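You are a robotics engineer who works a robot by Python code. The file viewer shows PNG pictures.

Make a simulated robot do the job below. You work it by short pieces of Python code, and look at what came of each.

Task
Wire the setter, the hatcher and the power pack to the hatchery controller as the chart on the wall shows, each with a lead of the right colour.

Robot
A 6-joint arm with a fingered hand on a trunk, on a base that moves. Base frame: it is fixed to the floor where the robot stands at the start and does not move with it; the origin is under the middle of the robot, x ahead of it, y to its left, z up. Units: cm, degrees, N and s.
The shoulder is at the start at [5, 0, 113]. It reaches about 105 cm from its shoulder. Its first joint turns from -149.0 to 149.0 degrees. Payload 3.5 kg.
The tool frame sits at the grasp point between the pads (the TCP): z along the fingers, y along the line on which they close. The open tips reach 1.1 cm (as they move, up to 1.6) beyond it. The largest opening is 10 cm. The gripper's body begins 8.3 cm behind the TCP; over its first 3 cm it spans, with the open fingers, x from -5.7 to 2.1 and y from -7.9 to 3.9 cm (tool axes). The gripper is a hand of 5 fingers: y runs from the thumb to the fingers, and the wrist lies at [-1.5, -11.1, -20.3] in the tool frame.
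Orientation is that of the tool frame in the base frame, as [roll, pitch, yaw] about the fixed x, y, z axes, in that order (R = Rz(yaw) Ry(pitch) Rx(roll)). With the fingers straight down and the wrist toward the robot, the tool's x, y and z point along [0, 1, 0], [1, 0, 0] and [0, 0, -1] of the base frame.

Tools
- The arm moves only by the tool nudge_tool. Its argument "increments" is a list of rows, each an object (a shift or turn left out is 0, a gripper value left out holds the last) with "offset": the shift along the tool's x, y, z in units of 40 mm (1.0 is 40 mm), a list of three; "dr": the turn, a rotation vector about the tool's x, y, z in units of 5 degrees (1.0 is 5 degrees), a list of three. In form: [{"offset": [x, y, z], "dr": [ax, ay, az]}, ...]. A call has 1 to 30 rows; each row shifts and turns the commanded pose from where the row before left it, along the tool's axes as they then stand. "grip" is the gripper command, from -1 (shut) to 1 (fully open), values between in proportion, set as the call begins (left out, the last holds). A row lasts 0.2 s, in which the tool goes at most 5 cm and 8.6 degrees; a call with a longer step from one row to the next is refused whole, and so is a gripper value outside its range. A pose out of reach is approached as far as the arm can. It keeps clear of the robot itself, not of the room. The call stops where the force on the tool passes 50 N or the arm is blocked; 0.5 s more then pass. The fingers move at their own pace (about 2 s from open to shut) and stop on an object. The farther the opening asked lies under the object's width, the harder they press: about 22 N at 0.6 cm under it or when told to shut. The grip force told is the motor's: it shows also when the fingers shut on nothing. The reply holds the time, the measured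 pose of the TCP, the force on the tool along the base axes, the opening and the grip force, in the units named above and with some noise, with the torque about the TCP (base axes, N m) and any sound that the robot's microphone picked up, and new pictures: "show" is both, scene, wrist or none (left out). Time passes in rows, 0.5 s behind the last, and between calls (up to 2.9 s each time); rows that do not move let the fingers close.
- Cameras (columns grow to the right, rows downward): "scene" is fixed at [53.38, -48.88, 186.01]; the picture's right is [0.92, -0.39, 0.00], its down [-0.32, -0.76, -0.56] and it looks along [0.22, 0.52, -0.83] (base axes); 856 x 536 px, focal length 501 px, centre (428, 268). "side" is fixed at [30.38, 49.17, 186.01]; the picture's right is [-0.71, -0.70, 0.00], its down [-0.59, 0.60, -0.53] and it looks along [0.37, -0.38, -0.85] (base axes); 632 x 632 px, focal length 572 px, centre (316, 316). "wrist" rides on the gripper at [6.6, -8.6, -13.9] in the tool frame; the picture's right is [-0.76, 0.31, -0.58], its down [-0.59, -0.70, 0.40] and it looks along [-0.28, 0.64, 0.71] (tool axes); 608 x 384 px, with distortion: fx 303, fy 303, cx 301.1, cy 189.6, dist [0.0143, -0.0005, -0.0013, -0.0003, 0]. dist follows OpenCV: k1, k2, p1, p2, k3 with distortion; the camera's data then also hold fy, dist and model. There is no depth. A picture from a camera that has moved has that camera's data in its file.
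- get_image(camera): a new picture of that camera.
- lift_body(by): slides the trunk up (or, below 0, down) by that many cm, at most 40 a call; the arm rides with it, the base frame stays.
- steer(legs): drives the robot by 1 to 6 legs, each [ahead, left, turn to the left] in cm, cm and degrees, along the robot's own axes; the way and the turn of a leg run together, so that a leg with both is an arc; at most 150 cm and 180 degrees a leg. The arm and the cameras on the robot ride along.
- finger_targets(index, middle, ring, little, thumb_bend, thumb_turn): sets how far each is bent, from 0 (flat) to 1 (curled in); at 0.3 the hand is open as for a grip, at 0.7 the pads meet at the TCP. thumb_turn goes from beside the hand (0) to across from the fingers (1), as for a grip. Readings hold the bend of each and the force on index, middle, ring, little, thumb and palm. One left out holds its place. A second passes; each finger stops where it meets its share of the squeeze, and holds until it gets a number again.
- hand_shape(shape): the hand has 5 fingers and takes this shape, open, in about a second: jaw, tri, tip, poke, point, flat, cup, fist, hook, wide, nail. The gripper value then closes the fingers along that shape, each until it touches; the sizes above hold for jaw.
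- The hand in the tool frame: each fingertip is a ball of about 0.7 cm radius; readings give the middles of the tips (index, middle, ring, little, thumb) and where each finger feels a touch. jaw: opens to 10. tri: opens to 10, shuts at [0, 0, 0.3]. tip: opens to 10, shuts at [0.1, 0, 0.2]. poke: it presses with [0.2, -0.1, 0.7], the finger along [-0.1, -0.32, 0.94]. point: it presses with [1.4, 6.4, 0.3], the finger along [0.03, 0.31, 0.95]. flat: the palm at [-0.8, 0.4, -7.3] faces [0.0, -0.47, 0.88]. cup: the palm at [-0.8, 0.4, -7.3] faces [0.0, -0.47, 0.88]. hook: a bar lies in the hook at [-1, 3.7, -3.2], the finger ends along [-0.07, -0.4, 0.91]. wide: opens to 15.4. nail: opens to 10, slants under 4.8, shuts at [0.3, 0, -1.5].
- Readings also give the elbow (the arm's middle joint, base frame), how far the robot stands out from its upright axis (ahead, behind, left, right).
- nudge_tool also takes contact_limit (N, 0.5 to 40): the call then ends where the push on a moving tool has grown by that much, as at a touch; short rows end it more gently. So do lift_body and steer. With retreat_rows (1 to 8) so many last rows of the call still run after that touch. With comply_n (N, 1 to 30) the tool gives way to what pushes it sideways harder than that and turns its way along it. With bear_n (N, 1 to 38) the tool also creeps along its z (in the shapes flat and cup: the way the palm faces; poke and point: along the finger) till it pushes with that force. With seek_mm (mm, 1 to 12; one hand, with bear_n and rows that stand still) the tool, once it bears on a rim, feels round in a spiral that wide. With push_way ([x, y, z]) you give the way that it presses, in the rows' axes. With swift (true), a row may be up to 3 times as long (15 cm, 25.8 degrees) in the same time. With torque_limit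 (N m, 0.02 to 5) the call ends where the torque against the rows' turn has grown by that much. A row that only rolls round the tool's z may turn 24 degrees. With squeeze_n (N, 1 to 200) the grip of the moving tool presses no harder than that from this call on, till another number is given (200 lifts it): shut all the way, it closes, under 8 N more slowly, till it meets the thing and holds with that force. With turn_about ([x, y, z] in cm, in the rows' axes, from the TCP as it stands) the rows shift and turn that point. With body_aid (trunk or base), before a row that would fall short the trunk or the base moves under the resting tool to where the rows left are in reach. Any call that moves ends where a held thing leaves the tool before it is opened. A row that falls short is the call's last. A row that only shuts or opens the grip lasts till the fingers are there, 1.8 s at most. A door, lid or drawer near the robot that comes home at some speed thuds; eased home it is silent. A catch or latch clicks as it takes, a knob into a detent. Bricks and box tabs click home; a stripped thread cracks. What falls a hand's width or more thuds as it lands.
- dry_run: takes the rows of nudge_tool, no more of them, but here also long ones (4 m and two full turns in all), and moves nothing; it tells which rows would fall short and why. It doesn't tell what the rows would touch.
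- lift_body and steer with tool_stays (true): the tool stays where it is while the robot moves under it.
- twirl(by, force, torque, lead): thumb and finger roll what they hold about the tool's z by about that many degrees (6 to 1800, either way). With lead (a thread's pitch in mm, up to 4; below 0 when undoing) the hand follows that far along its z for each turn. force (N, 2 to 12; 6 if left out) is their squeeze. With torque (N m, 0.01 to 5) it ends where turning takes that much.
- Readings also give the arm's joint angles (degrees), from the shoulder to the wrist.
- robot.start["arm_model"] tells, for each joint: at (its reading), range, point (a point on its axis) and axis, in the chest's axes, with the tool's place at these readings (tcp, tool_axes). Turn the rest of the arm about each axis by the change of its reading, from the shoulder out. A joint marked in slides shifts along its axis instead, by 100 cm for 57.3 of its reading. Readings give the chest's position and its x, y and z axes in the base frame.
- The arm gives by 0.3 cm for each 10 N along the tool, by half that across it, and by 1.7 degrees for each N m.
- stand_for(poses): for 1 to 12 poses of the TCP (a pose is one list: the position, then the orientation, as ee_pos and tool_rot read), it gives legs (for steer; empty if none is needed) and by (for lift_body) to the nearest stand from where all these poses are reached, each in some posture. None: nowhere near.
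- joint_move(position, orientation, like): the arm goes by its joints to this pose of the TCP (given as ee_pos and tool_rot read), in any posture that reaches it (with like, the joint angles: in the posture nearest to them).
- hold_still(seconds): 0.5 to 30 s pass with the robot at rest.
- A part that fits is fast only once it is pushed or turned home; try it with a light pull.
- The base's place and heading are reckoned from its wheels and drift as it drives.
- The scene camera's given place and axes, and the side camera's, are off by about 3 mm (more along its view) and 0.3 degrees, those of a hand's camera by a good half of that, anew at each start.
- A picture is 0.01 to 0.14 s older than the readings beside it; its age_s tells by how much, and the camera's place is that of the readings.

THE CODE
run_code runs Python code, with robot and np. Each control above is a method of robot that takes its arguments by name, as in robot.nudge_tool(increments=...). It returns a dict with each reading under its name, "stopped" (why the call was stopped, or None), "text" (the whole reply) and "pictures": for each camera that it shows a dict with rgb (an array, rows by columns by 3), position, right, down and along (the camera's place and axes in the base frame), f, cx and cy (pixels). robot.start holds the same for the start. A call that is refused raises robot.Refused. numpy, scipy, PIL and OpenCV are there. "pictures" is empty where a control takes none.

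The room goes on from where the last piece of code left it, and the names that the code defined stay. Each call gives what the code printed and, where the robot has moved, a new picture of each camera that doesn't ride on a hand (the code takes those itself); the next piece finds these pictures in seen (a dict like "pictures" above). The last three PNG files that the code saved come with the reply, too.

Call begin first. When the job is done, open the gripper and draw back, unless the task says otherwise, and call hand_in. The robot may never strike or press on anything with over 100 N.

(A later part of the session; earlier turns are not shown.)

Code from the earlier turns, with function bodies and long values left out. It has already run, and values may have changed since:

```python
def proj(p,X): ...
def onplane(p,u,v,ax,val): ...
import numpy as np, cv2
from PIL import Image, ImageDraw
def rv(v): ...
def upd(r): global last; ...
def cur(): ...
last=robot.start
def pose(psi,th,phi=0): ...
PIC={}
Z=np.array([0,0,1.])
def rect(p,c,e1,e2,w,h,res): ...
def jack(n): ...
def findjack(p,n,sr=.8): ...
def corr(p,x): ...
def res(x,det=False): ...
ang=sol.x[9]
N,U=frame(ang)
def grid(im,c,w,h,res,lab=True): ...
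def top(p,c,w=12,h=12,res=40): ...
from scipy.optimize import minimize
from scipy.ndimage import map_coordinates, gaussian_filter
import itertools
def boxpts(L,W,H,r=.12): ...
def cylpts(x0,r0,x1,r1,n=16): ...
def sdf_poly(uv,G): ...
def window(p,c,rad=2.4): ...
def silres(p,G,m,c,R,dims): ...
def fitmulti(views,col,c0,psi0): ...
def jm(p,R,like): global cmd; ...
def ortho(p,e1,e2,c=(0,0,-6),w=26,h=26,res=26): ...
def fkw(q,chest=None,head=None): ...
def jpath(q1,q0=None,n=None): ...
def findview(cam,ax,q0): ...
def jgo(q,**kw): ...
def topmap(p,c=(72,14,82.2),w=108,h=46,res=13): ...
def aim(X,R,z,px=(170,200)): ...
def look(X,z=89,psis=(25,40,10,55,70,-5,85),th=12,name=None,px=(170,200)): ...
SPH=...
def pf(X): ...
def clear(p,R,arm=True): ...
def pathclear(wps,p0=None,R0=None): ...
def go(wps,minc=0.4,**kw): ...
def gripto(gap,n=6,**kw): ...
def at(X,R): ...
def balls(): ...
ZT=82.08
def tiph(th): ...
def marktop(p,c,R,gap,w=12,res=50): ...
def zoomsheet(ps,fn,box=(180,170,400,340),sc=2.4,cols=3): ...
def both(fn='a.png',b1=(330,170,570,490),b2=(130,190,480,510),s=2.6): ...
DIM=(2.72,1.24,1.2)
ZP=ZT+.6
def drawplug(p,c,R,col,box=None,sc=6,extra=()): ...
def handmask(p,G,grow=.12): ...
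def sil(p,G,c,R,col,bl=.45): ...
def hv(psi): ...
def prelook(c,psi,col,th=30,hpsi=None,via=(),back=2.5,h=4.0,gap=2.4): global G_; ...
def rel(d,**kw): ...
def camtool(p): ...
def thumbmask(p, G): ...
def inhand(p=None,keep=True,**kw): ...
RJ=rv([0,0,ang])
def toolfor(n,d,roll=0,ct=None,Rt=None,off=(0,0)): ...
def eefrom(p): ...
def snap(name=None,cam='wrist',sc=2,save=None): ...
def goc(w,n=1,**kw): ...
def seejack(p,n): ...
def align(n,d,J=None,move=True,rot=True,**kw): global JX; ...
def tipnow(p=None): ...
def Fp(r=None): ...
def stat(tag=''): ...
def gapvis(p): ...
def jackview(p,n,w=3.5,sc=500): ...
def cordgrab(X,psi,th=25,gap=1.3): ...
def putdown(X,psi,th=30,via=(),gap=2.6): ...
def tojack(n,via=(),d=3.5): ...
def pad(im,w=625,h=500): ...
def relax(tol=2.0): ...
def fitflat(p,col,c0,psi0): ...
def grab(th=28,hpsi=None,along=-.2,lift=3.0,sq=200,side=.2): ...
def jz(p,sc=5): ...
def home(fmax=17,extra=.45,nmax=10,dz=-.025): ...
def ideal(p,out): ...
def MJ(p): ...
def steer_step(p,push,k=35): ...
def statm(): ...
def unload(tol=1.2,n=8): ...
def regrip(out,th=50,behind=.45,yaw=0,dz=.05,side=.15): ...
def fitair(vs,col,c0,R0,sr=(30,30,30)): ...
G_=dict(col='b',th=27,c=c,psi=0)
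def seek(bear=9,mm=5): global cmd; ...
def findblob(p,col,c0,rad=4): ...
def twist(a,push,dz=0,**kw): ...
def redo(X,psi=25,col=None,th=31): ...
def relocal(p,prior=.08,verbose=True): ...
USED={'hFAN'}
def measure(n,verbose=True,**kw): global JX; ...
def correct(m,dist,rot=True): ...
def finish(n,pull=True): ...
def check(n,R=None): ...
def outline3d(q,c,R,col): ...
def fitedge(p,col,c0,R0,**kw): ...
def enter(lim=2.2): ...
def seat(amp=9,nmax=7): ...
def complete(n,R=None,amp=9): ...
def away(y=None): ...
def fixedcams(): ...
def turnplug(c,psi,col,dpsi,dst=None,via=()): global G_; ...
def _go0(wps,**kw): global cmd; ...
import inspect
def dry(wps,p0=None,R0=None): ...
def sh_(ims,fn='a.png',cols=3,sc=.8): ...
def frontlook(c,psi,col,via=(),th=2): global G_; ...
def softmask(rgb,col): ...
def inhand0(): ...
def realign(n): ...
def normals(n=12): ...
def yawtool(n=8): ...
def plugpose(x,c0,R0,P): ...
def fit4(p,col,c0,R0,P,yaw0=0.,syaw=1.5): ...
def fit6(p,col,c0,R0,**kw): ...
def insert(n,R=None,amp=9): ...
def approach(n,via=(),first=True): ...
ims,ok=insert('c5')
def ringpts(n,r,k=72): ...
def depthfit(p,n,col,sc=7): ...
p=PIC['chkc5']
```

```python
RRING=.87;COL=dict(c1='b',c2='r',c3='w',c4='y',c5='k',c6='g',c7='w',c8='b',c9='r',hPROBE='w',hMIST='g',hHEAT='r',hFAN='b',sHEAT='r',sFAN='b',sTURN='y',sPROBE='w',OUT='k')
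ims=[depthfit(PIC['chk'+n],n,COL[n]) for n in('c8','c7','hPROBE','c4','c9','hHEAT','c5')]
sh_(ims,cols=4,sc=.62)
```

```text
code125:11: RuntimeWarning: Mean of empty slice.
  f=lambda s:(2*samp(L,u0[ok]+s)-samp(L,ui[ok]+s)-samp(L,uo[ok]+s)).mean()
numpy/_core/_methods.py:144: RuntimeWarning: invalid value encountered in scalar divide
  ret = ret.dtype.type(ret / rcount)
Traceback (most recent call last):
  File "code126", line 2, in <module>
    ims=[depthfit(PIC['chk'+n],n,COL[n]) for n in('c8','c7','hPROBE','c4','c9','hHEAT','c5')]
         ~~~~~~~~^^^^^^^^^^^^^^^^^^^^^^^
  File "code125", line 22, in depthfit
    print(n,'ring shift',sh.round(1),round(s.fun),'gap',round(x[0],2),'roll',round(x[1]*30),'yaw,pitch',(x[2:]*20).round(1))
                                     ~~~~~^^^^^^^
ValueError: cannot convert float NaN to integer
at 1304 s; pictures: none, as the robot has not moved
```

```python
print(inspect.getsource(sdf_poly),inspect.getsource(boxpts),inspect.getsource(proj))
for n in('c8','c7','hPROBE','c4','c9','hHEAT','c5'):
    p=PIC['chk'+n];c0=jack(n)-N*1.36;ub=proj(p,c0+boxpts(2.72,1.24,1.2)@RJ.T);print(n,sdf_poly(ub,proj(p,ringpts(n,.87,12))).round(1))
```

```text
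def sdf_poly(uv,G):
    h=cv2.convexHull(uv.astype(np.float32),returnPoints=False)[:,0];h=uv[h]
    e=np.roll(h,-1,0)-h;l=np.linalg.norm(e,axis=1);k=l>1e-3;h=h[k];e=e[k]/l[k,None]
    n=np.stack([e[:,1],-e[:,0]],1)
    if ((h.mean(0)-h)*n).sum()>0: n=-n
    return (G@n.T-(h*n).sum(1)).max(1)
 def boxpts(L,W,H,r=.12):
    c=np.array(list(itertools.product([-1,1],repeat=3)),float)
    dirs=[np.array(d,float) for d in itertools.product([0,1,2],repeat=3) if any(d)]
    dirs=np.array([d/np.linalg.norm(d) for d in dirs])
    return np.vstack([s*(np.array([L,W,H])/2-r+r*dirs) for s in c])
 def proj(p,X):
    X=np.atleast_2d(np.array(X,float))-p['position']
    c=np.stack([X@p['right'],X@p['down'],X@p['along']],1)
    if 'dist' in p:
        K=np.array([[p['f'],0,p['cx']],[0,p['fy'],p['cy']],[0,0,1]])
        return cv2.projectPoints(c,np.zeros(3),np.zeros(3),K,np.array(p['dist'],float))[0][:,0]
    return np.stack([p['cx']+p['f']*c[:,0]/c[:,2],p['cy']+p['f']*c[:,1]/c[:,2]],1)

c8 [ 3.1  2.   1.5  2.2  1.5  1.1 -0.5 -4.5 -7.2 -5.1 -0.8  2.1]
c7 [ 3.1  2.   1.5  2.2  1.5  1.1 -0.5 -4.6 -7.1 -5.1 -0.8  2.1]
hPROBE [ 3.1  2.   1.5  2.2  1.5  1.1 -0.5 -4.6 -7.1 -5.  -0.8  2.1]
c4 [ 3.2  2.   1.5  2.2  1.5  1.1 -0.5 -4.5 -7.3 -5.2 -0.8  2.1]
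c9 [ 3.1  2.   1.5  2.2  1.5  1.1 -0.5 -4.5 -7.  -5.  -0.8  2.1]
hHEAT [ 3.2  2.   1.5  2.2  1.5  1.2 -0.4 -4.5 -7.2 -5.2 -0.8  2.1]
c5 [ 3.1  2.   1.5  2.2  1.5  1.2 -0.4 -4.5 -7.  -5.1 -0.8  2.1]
at 1304 s; pictures: none, as the robot has not moved
```

```python
src=inspect.getsource(depthfit).replace('boxpts(3.0,1.45,1.45)','boxpts(2.72,1.24,1.2)').replace('RR-.15','RR-.11').replace('RR+.15','RR+.13').replace('np.arange(-6,6.1,.5)','np.arange(-4,4.1,.33)')
exec(src);SRC_depthfit=src
ims=[depthfit(PIC['chk'+n],n,COL[n]) for n in('c8','c7','hPROBE','c4','c9','hHEAT','c5')]
sh_(ims,cols=4,sc=.62)
```

```text
c8 ring shift [-0.8  0.2] -61 gap 0.03 roll 7 yaw,pitch [-1.3 -0.7]
c7 ring shift [-0.8  1. ] -61 gap -0.11 roll -3 yaw,pitch [-0.5  0.3]
hPROBE ring shift [-1.5  1. ] -73 gap -0.1 roll -4 yaw,pitch [-0.7  0.3]
c4 ring shift [-0.1  1.4] -56 gap -0.17 roll 18 yaw,pitch [-0.7 -0.1]
c9 ring shift [-2.6  2.3] -61 gap 0.06 roll 7 yaw,pitch [-1.3 -0.7]
hHEAT ring shift [-0.4  0.4] -71 gap 0.01 roll 7 yaw,pitch [-0.5 -0.3]
c5 ring shift [-2.   1.2] -61 gap 0.08 roll 3 yaw,pitch [2.9 1.5]
at 1304 s; pictures: a.png
```

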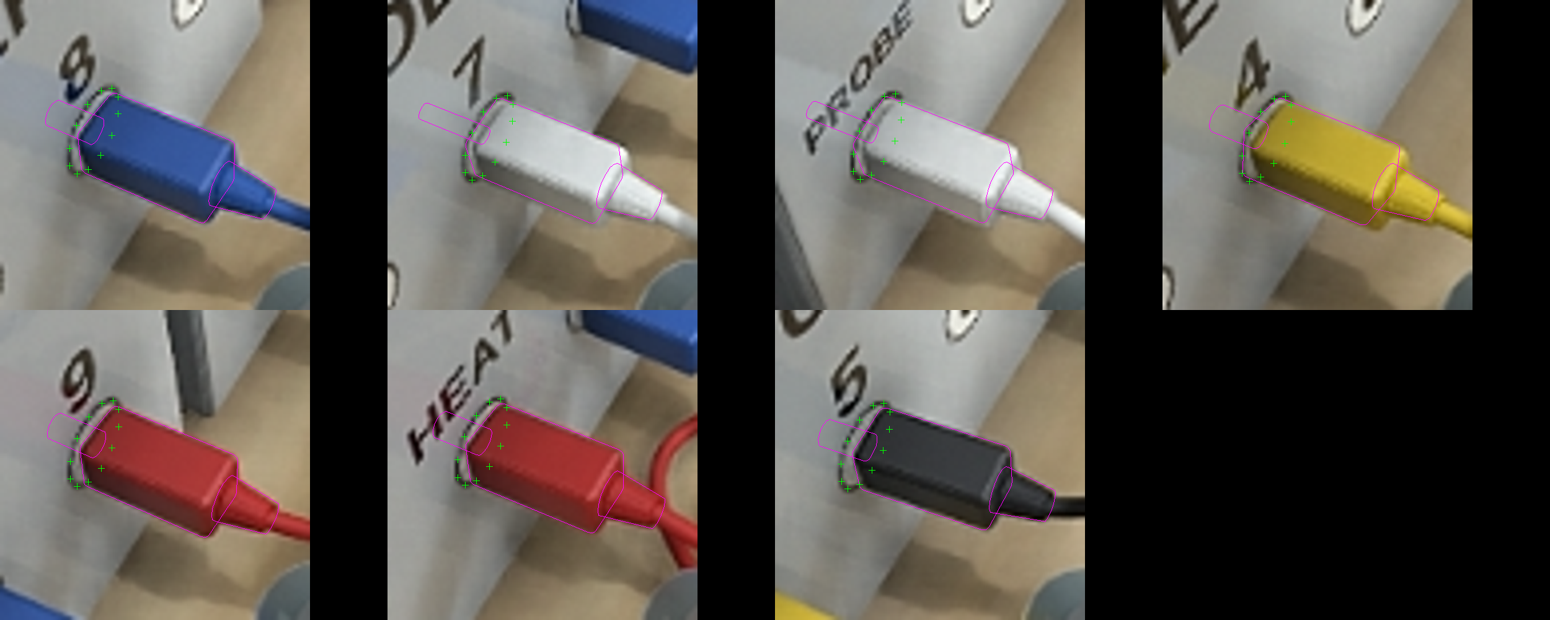

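```python
print(np.round(SPH,1))
for th in (31,35,38,42):
    p,R=at([70,0,tiph(th)],pose(0,th));C=p+SPH[:,:3]@R.T;d=C[:,2]-SPH[:,3]-ZT;o=np.argsort(d)[:5]
    p,R=at(jack('c6')-N*1.7+Z*.3,pose(ang,th));C=p+SPH[:,:3]@R.T
    seg=[jack('OUT')-N*t for t in np.arange(0.5,3.8,.4)];dd=np.array([np.linalg.norm(C-s,axis=1)-SPH[:,3]-(.8 if i<6 else .45) for i,s in enumerate(seg)])
    print(th,'table',list(zip(o,d[o].round(1))),'OUT plug',dd.min().round(2),np.unravel_index(dd.argmin(),dd.shape))
```

```text
[[  0.2   1.7  -1.2   0.7]
 [  0.6   2.2  -3.4   0.9]
 [  0.8   2.5  -5.7   1. ]
 [  1.1   2.9  -8.    1.2]
 [ -1.1   2.7  -3.3   0.8]
 [ -3.1   2.6  -3.8   0.8]
 [ -4.7   2.4  -4.6   0.8]
 [ -1.    2.9  -8.2   1.1]
 [ -3.2   2.9  -8.2   1.1]
 [ -4.9   2.5  -8.2   1.1]
 [ -0.3  -3.1  -1.5   0.9]
 [  0.   -4.1  -4.6   1.2]
 [  0.3  -3.4  -7.3   1.7]
 [ -1.5  -1.  -10.5   3.5]
 [ -1.5  -5.5 -12.8   3.6]
 [ -1.5  -8.  -16.    3.6]
 [ -1.5 -11.1 -20.3   5.3]
 [  7.   -9.3 -14.8   2. ]
 [  3.5  -7.5 -13.5   1.2]
 [  4.5 -10.  -16.5   1.5]]
31 table [(np.int64(10), np.float64(1.4)), (np.int64(0), np.float64(1.7)), (np.int64(6), np.float64(1.9)), (np.int64(5), np.float64(2.0)), (np.int64(4), np.float64(2.6))] OUT plug 0.11 (np.int64(8), np.int64(3))
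35 table [(np.int64(10), np.float64(1.4)), (np.int64(6), np.float64(1.5)), (np.int64(0), np.float64(1.6)), (np.int64(5), np.float64(1.7)), (np.int64(4), np.float64(2.4))] OUT plug 0.62 (np.int64(8), np.int64(3))
38 table [(np.int64(6), np.float64(1.1)), (np.int64(10), np.float64(1.3)), (np.int64(5), np.float64(1.4)), (np.int64(0), np.float64(1.6)), (np.int64(4), np.float64(2.3))] OUT plug 1.03 (np.int64(8), np.int64(3))
42 table [(np.int64(6), np.float64(0.7)), (np.int64(5), np.float64(1.1)), (np.int64(10), np.float64(1.2)), (np.int64(0), np.float64(1.5)), (np.int64(4), np.float64(2.0))] OUT plug 1.57 (np.int64(8), np.int64(3))
at 1304 s; pictures: none, as the robot has not moved
```

```python
rel([-5,0,5],step=1.5)
p=look([80,-9,83.5],z=93,psis=(40,25,55),name='kb',px=(170,190))
Image.fromarray(p['rgb'][:,:400]).resize((1200,1152),Image.LANCZOS).save('b.png')
```

```text
at 1308 s; pictures: scene, side, b.png
```

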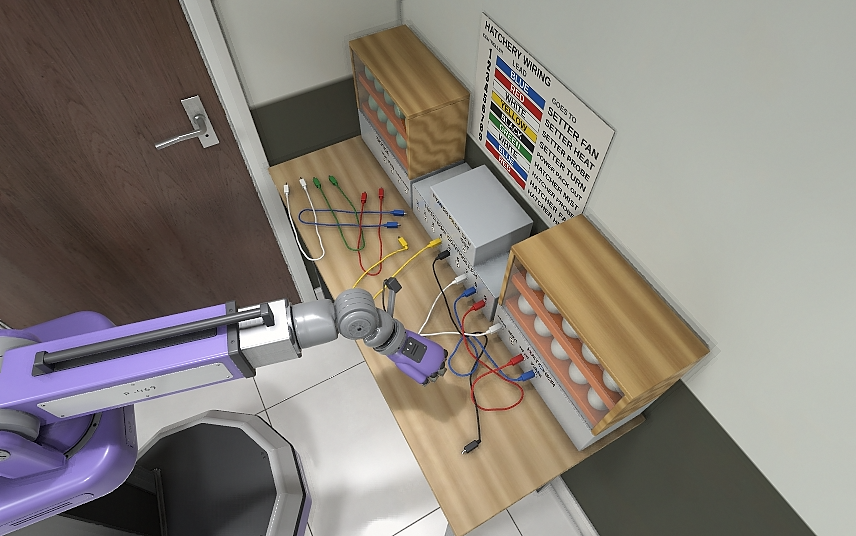

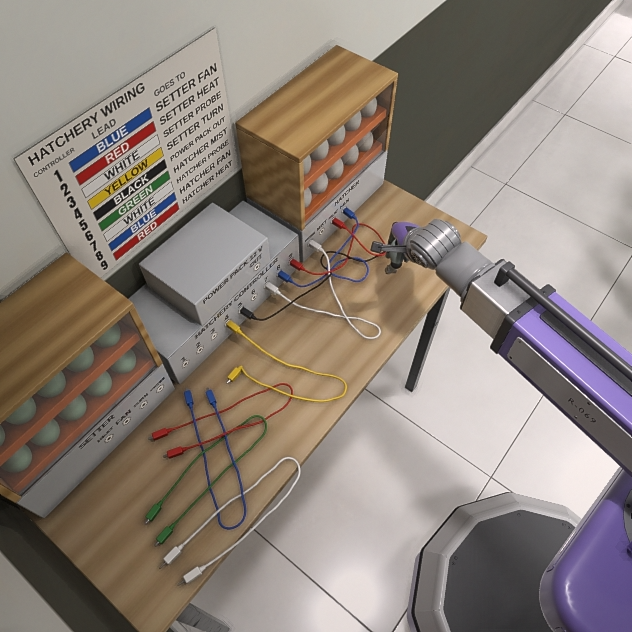

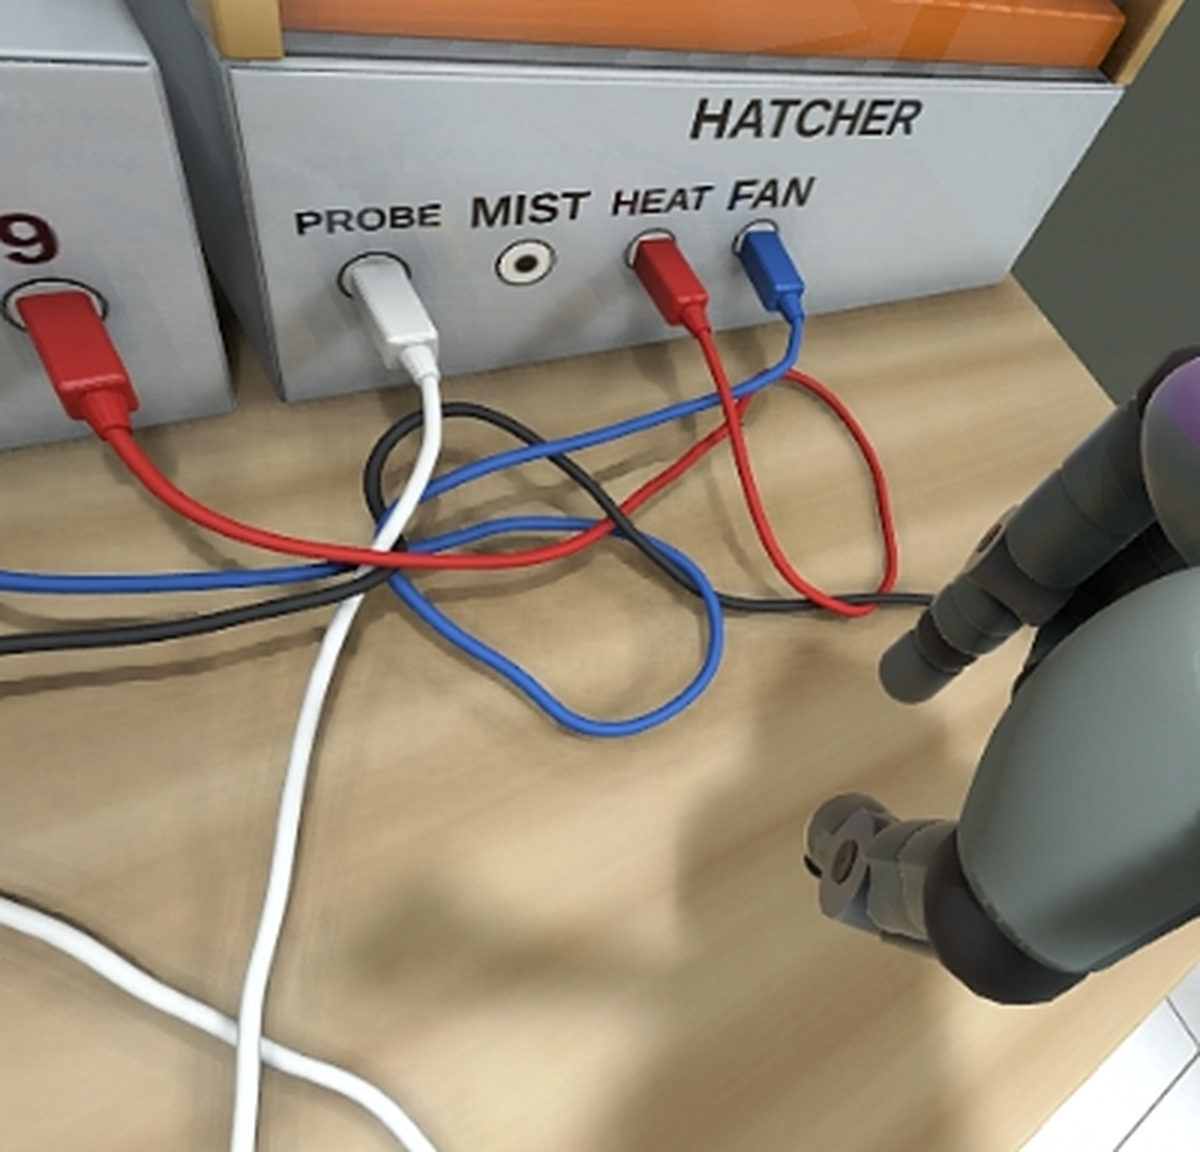

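```python
s=snap('ts','scene');Image.fromarray(top(s,(72,-25,82.9),w=14,h=14,res=30)).save('b.png')
go([at([66,-27,88],pose(20,2))],quiet=True);upd(robot.hold_still(seconds=.5));p=snap();b=findblob(p,'k',np.array([71.5,-26.8]),rad=4);print(b)
im=frontlook(b[0][0],(b[0][1]+90)%180-90-180,'k');sh_([im,PIC['pre']],cols=2,sc=1)
```

```text
[(array([ 72.12, -27.4 ,  82.68]), np.float64(12.307016602002363))]
plug [ 71.89 -27.3   82.68] -175.24222797833698 0.11081933701230853
at 1312 s; pictures: scene, side, b.png, a.png
```

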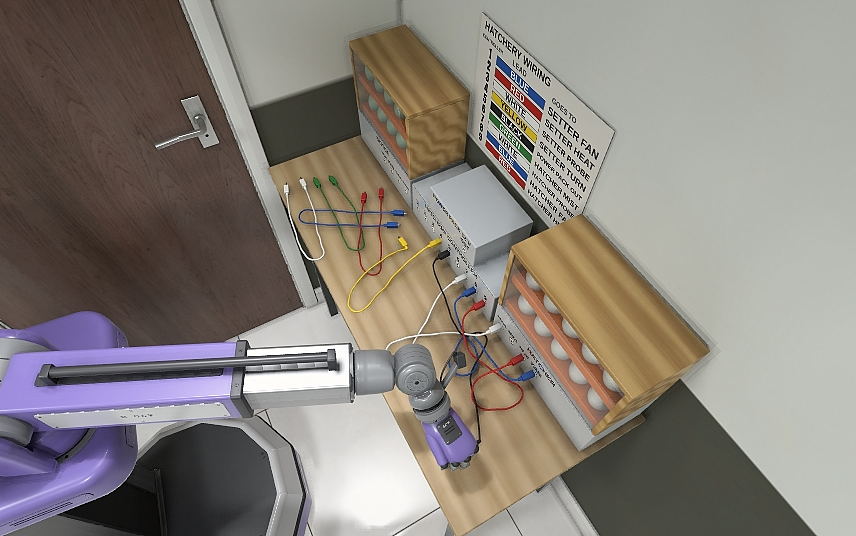

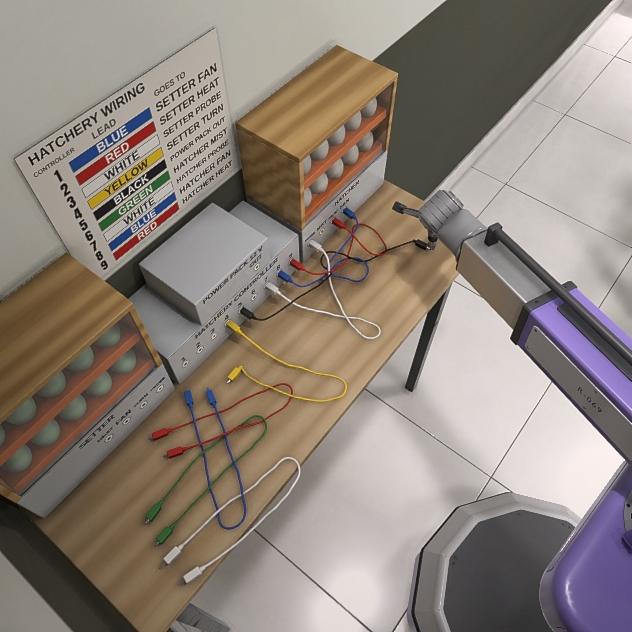

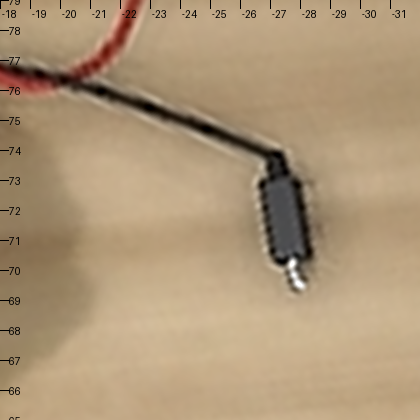

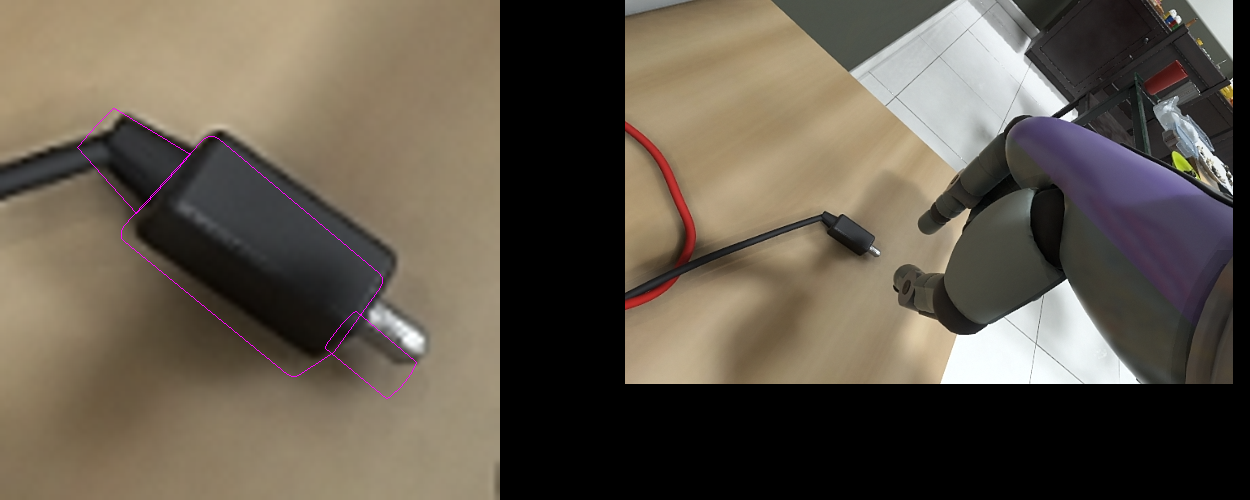

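```python
def flatedge(p,col,c0,psi0,rolls=(0,),span=.45):
    I=gaussian_filter(p['rgb'].astype(float),(.6,.6,0));samp=lambda A,uv:map_coordinates(A,uv.T[::-1],order=1);out=[]
    for ro in rolls:
        h=.6*np.cos(np.radians(ro))+.62*abs(np.sin(np.radians(ro)))-.05*abs(np.sin(np.radians(2*ro)))
        c1=np.array([c0[0],c0[1],ZT+h]);R0=rv([0,0,psi0])@rv([ro,0,0]);S=outline3d(p,c1,R0,col)
        def score(x):
            uv=proj(p,c1+[x[0],x[1],0]+S[:,:3]@(rv([0,0,x[2]*20])@R0).T);a=uv+S[:,3:5]*.8;b=uv-S[:,3:5]*.8
            d=np.sqrt(sum((samp(I[...,k],a)-samp(I[...,k],b))**2 for k in range(3)))
            return -(S[:,5]*np.sqrt(d+1)).sum()/S[:,5].sum()
        g=sorted((score(x),x) for x in itertools.product(np.arange(-span,span+.01,.09),np.arange(-span,span+.01,.09),np.arange(-.6,.61,.2)))
        b=min((minimize(score,x,method='Nelder-Mead',options=dict(xatol=.003,fatol=1e-3,initial_simplex=np.array(x)+np.vstack([np.zeros(3),np.eye(3)*.05]))) for _,x in g[:3]),key=lambda s:s.fun)
        out.append((b.fun,ro,c1+[b.x[0],b.x[1],0],psi0+b.x[2]*20))
    return sorted(out,key=lambda o:o[0])
o=flatedge(PIC['pre'],'k',G_['c'],G_['psi'],rolls=(-30,-15,0,15,30,45))
for a in o: print(a)
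sh_([drawplug(PIC['pre'],a[2],rv([0,0,a[3]])@rv([a[1],0,0]),'k') for a in o[:3]],cols=3,sc=.7)
```

```text
(np.float64(-7.383214983558507), -15, array([ 71.86, -27.47,  82.8 ]), np.float64(-171.30502123127334))
(np.float64(-7.083440794171627), -30, array([ 71.87, -27.44,  82.87]), np.float64(-171.28970149833066))
(np.float64(-7.012424331265082), 0, array([ 71.85, -27.53,  82.68]), np.float64(-171.33267705501714))
(np.float64(-6.397105801283991), 45, array([ 71.87, -27.38,  82.89]), np.float64(-171.21387177459724))
(np.float64(-6.187846084877915), 15, array([ 71.87, -27.6 ,  82.8 ]), np.float64(-166.72445879792204))
(np.float64(-5.8737102601138895), 30, array([ 71.88, -27.66,  82.87]), np.float64(-168.51576850835548))
at 1312 s; pictures: a.png
```

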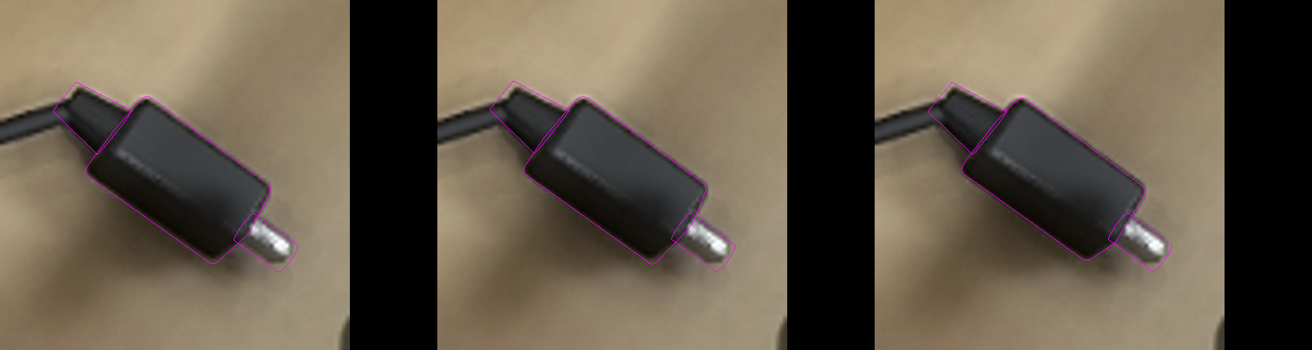

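```python
_ff0=fitflat
def fitflat(p,col,c0,psi0):
    c,ps,e=_ff0(p,col,c0,psi0)
    if col in 'k':
        o=flatedge(p,col,c,ps)[0];c,ps=o[2],o[3];e=min(e,.05)
    return c,ps,e
G_.update(c=np.array([71.85,-27.52,ZP]),psi=-171.3,h=8.7)
ss=grab(th=2,hpsi=G_['h'],along=0,lift=2)
r=go([at([67,-21,87],pose(0,2)),at([65,-12,89],pose(-12,2)),at([66,-3,90],pose(-25,2))],step=1.2,astep=4,quiet=True,contact_limit=3)
upd(robot.hold_still(seconds=.5));print(last['mean force'],r['stopped']);both('a.png')
if not r['stopped']:
    r=go([at([70.5,8.5,87],pose(-35,2))],step=1.,astep=4,quiet=True,contact_limit=3)
    upd(robot.hold_still(seconds=1));print(last['mean force'],r['stopped']);both('b.png')
```

```text
down [82.77 82.98] [0.1, 0.0, 0.0, 0.1, 5.2, 0.0] [-1.16, 0.22, 4.55] [None, None, None, None, [0.29, -2.16, 1.27]]
t 1324.7 pos [71.77, -27.26, 83.25] rot [179.9, -2.3, 9.2] F [0.3, 0.8, 4.0] gap 0.73 gf 22.0 ff [19.7, 0.1, 0.0, 0.0, 22.3, 0.0] q [14.9, 81.6, 0.0, 10.1, -35.6, -67.1, 76.6]   
lifted 0.73 22.0 [0.14, 1.48, 0.27] [0.1, -0.54, 0.24]
[-0.32, 0.0, 0.01] None
[0.08, -0.23, 0.03] None
at 1345 s; pictures: scene, side, a.png, b.png
```

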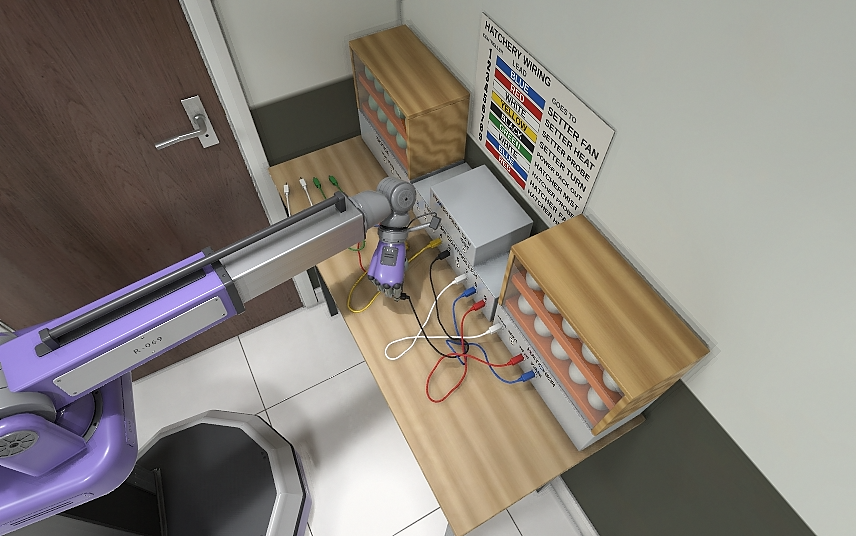

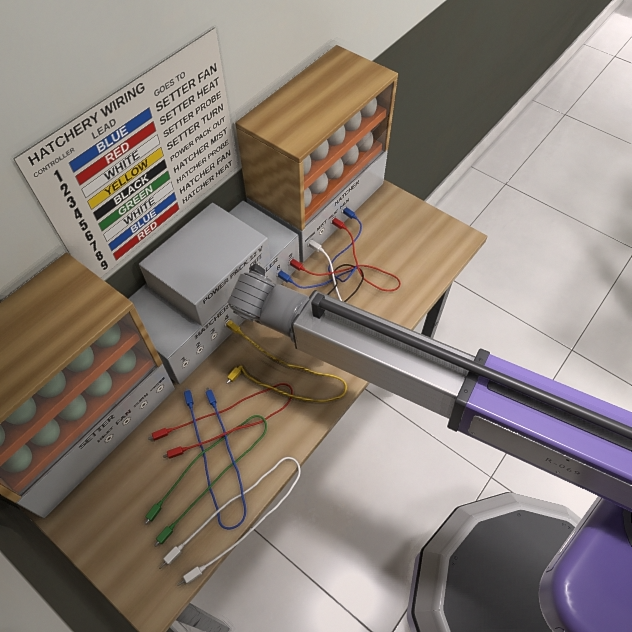

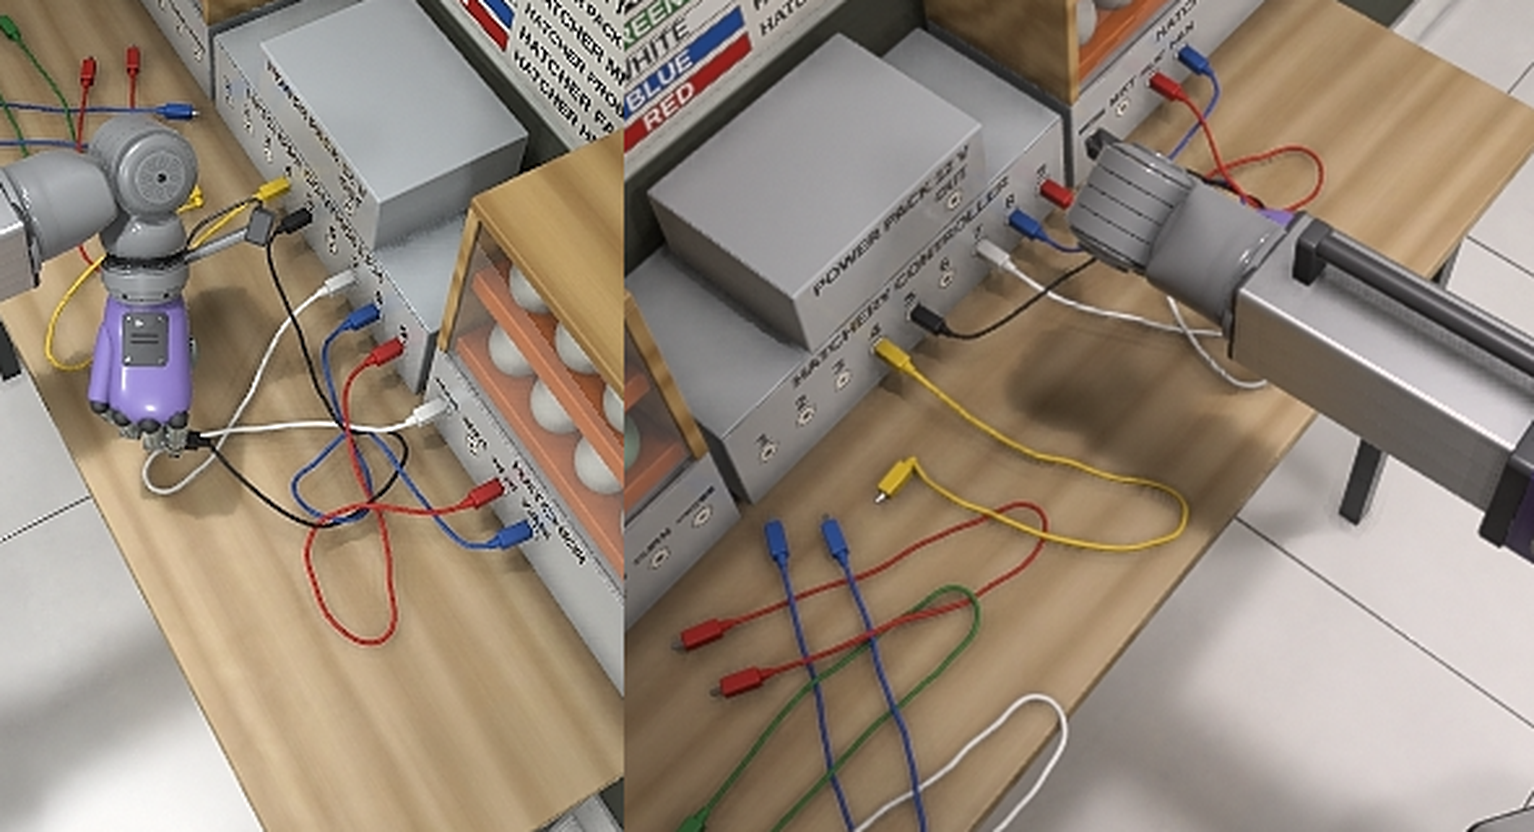

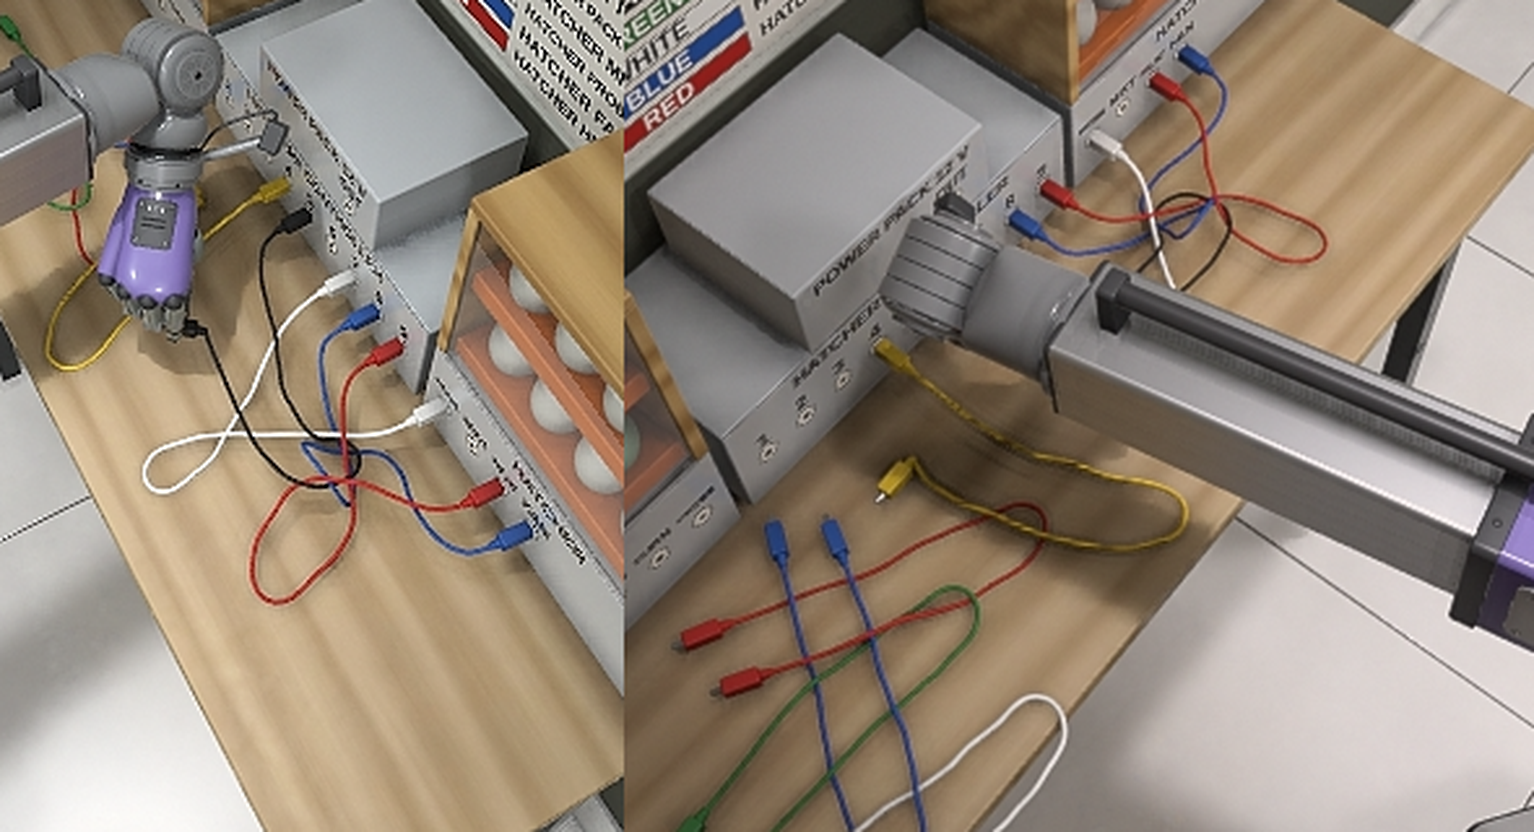

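```python
putdown([70.5,8.5],-35,2,gap=2.8)
go([at([70,6,89],pose(0,12)),at([71,3,89],pose(60,20))],quiet=True);upd(robot.hold_still(seconds=.5));p=snap(save='b.png')
b=findblob(p,'k',np.array([70.5,8.5]));print(b)
```

```text
[stop] stopped in row 9: the force on the tool changed by as much as was aske [0.3, -0.5, 0.4]
down [83.03 83.1 ] True
[(array([70.17,  5.05, 82.68]), np.float64(63.54652153205029))]
at 1357 s; pictures: scene, side, b.png
```

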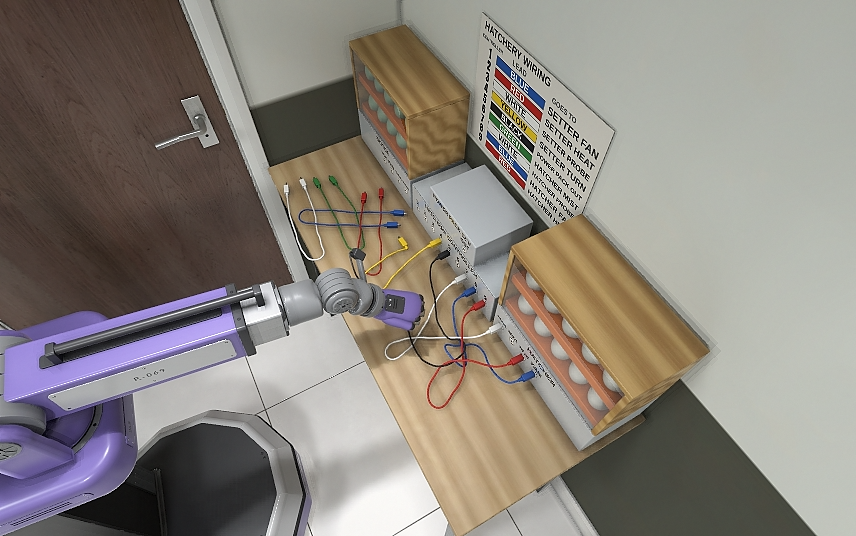

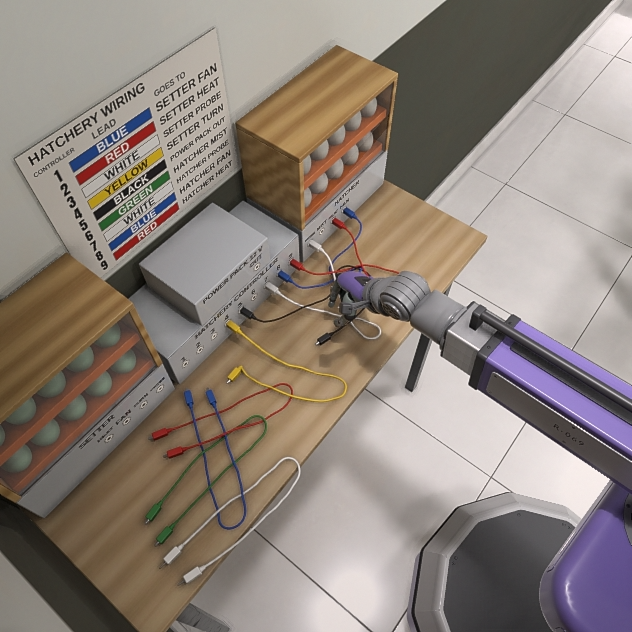

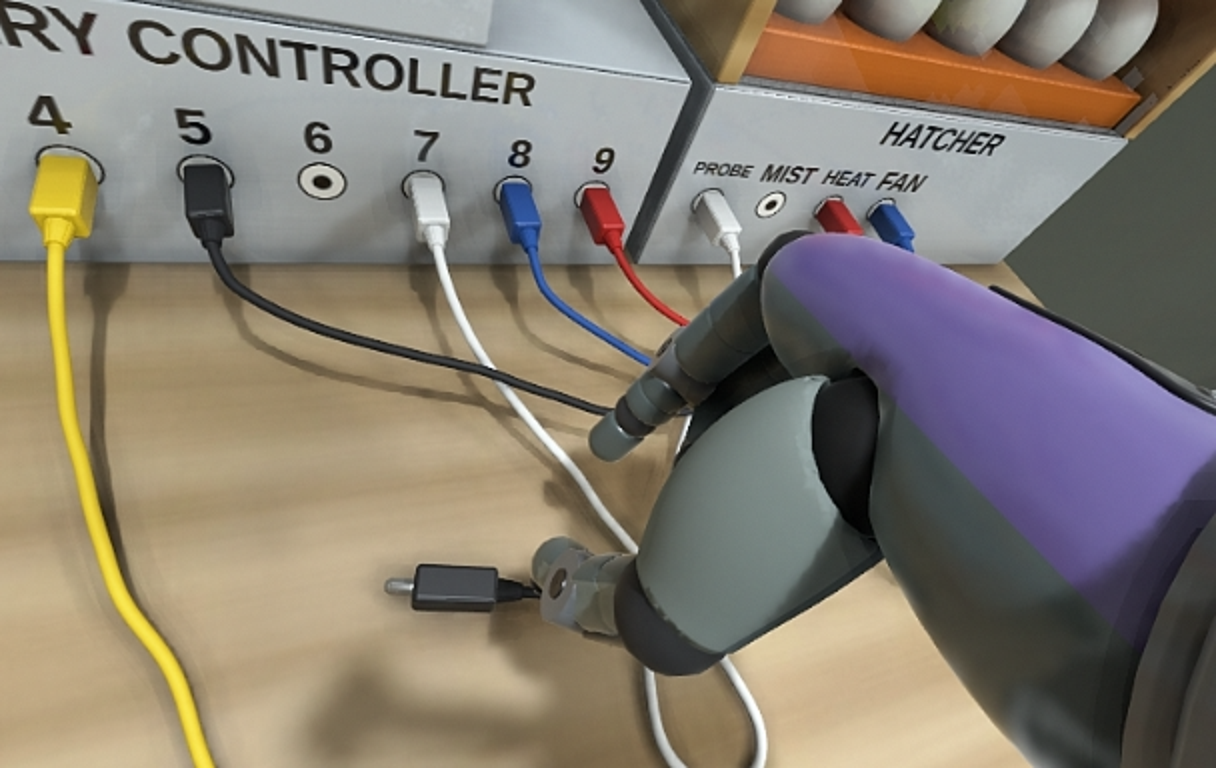

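```python
a=onplane(p,455/2,587/2,2,ZP);b=onplane(p,395/2,586/2,2,ZP);ps=np.degrees(np.arctan2(*(b-a)[1::-1]));print(a,ps)
im=prelook(a,ps,'k',th=31,back=3.5)
sh_([im,PIC['pre']],cols=2,sc=1)
```

```text
[70.54  6.09 82.68] 82.61629813818135
plug [70.52  6.11 82.68] 81.6 err 0.0227 gap 2.31 [-0.01, 1.86, 0.39] [-0.02, -2.0, 0.23]
at 1360 s; pictures: scene, side, a.png
```

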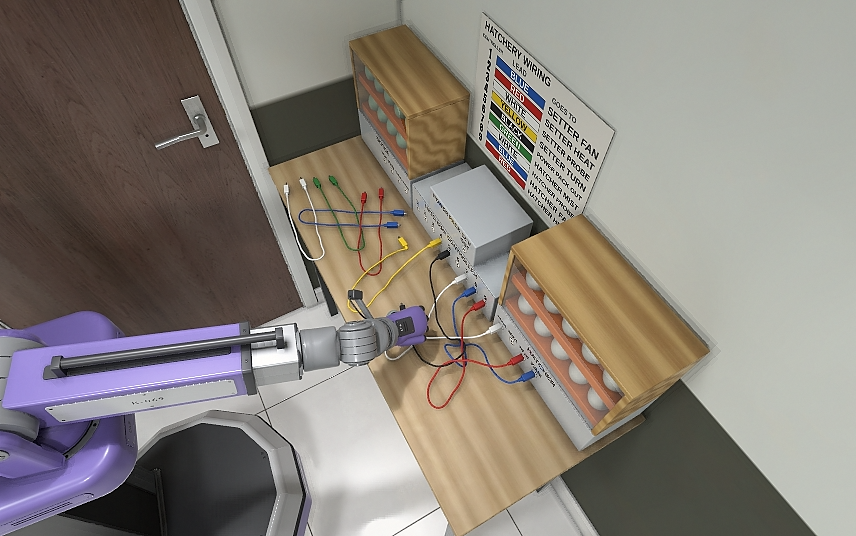

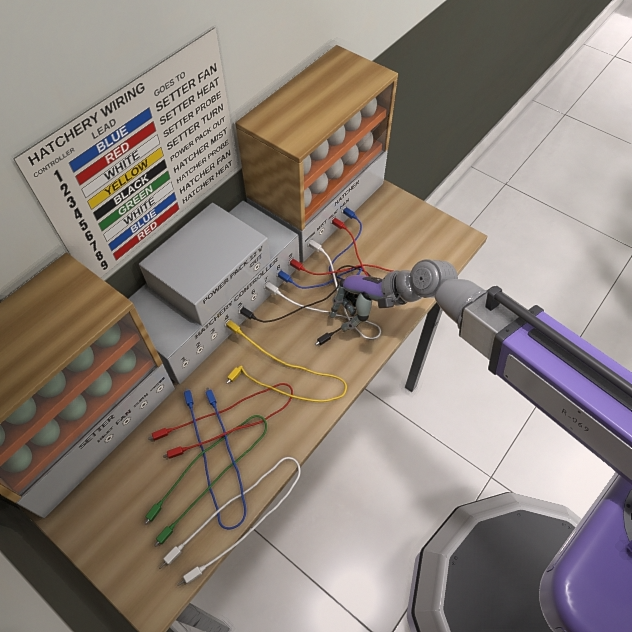

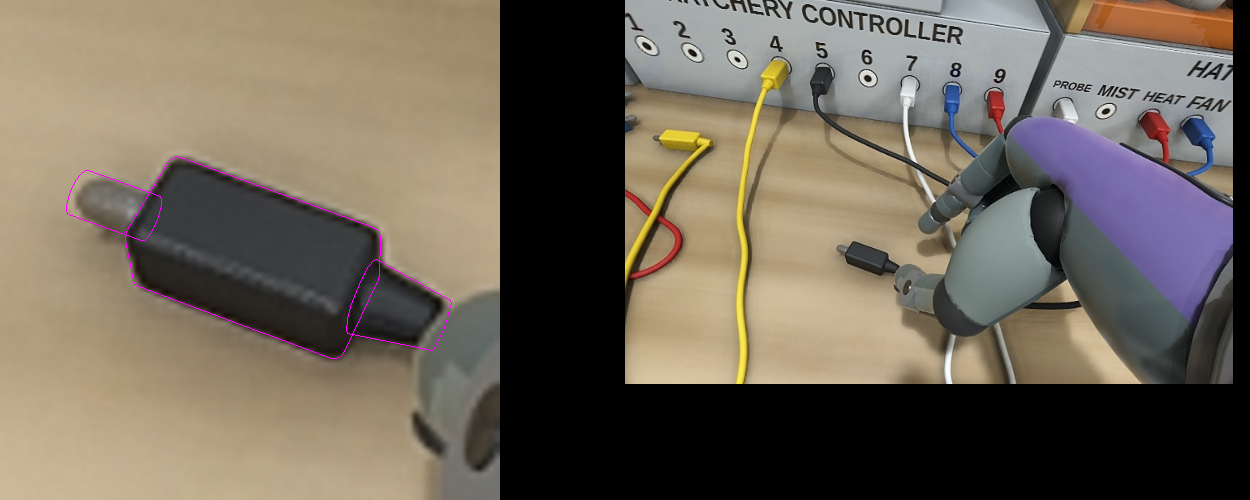

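```python
def finish(n,pull=True):
    unload(1.5)
    if pull:
        rel(-N*.16,step=.08);b=stat('pull');rel(N*.4,step=.13)
        for i in range(5):
            stat('again')
            if Fp()[0]<-10: break
            rel(N*.16-Z*.01,step=.16)
        unload(1.5)
    gripto(2.3,n=6);s2=snap()
    rel(-N*.7+Z*2.2,step=.5,contact_limit=3);USED.add(n)
    return s2
def check(n,R=None):
    go(at(jack(n)-N*6+Z*4.5+U*1.5,pose(ang+5,35) if R is None else R),quiet=True,step=1.5);upd(robot.hold_still(seconds=.5));p=relocal(snap('chk'+n),verbose=False)
    return depthfit(p,n,COL[n])
ss=grab(th=31,along=-.35)
ims=approach('OUT',via=[at([72,8,91],pose(55,31)),at([76,9,95],pose(20,31))])
print(last['tool_rot'],last['mean force'],last['finger forces'],clear(*cur()));sh_(ims+[PIC['al']],cols=3,sc=.7);both('b.png')
```

```text
down [82.9 83. ] [0.0, 0.1, 0.0, 0.0, 3.9, 0.1] [-0.23, -0.88, 3.75] [None, None, None, None, [-0.41, -1.98, 1.1]]
t 1370.5 pos [70.24, 5.58, 83.25] rot [179.2, -30.8, 82.0] F [-0.8, -0.2, 1.9] gap 0.83 gf 9.9 ff [12.0, 0.0, 0.1, 0.0, 14.1, 0.0] q [4.8, 75.9, 0.0, 3.5, 36.4, -38.7, -7.1]   
lifted 0.7 9.2 [0.2, 1.17, 0.33] [0.16, -1.07, 0.27]
in hand [ 0.24 -0.02  0.74] [ 0.06  0.02  0.    0.    0.   11.13] -7.43122082976028
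  go in 3.98 right 0.49 up -0.53 | yaw 7.2 pitch 14.0 | shift [-0.19  0.17 -3.58 13.62] err -6.916 score 0.90 ybias -0.20
  go in 1.07 right 0.14 up -0.08 | yaw 2.3 pitch 2.4 | shift [-0.25  0.19 -1.54 15.44] err -7.661 score 0.17 ybias -0.18
   rings [] shift in,right,up [0. 0. 0.] res None
  go in 0.71 right -0.09 up 0.10 | yaw -1.9 pitch -3.7 | shift [-0.21  0.19 -3.52 12.14] err -8.033 score 0.00 ybias -0.17
   rings [] shift in,right,up [0. 0. 0.] res None
  go in 0.60 right -0.03 up -0.14 | yaw 0.3 pitch 1.0 | shift [-0.22  0.18 -2.99 13.11] err -7.507 score 0.00 ybias -0.17
   rings [] shift in,right,up [0. 0. 0.] res None
  go in 0.53 right 0.03 up 0.10 | yaw 0.8 pitch 2.3 | shift [-0.23  0.19 -2.38 14.34] err -7.305 score 0.00 ybias -0.18
   rings [] shift in,right,up [0. 0. 0.] res None
  go in 0.58 right 0.17 up -0.01 | yaw 0.1 pitch 0.8 | shift [-0.22  0.18 -3.11 12.97] err -7.559 score 0.00 ybias -0.17
Traceback (most recent call last):
  File "code136", line 18, in <module>
    print(last['tool_rot'],last['mean force'],last['finger forces'],clear(*cur()));sh_(ims+[PIC['al']],cols=3,sc=.7);both('b.png')
                           ~~~~^^^^^^^^^^^^^^
KeyError: 'mean force'
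at 1390 s; pictures: scene, side
```

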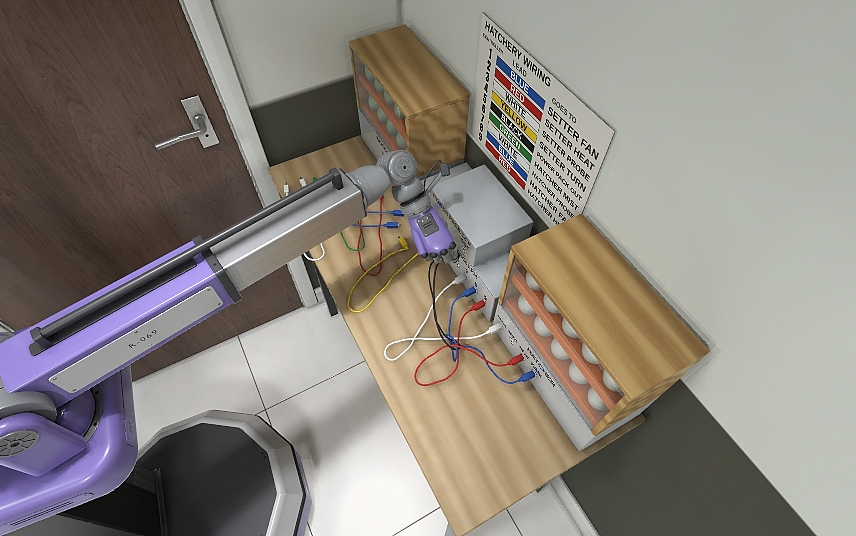

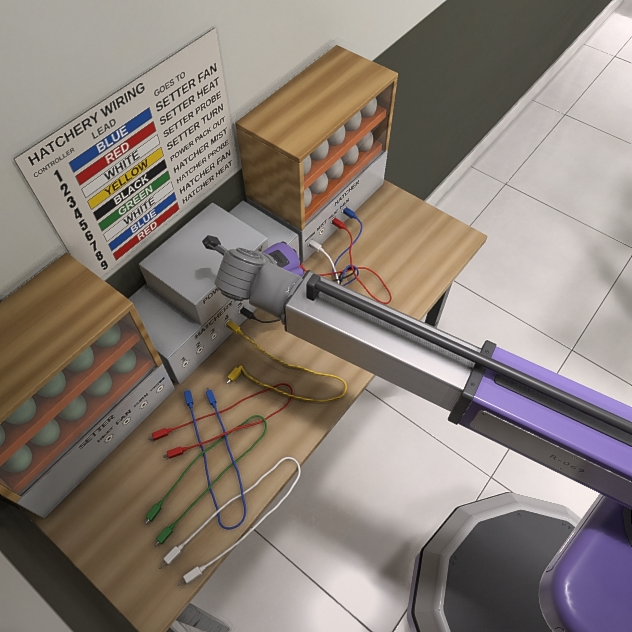

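```python
upd(robot.hold_still(seconds=.5));print(last['tool_rot'],last['mean force'],last['finger forces'],clear(*cur()))
i0=drawplug(camtool(PIC['g2']),G_['ct'],G_['Rt'],'k')
sh_([i0]+ims+[PIC['al'],PIC['g1'],PIC['g3']],cols=3,sc=.75);both('b.png')
```

```text
[178.9, -18.8, -1.4] [0.0, -0.57, -0.54] [10.0, 0.0, 0.0, 0.0, 9.6, 0.0] (2.76, 'pp', 10)
at 1390 s; pictures: scene, side, a.png, b.png
```

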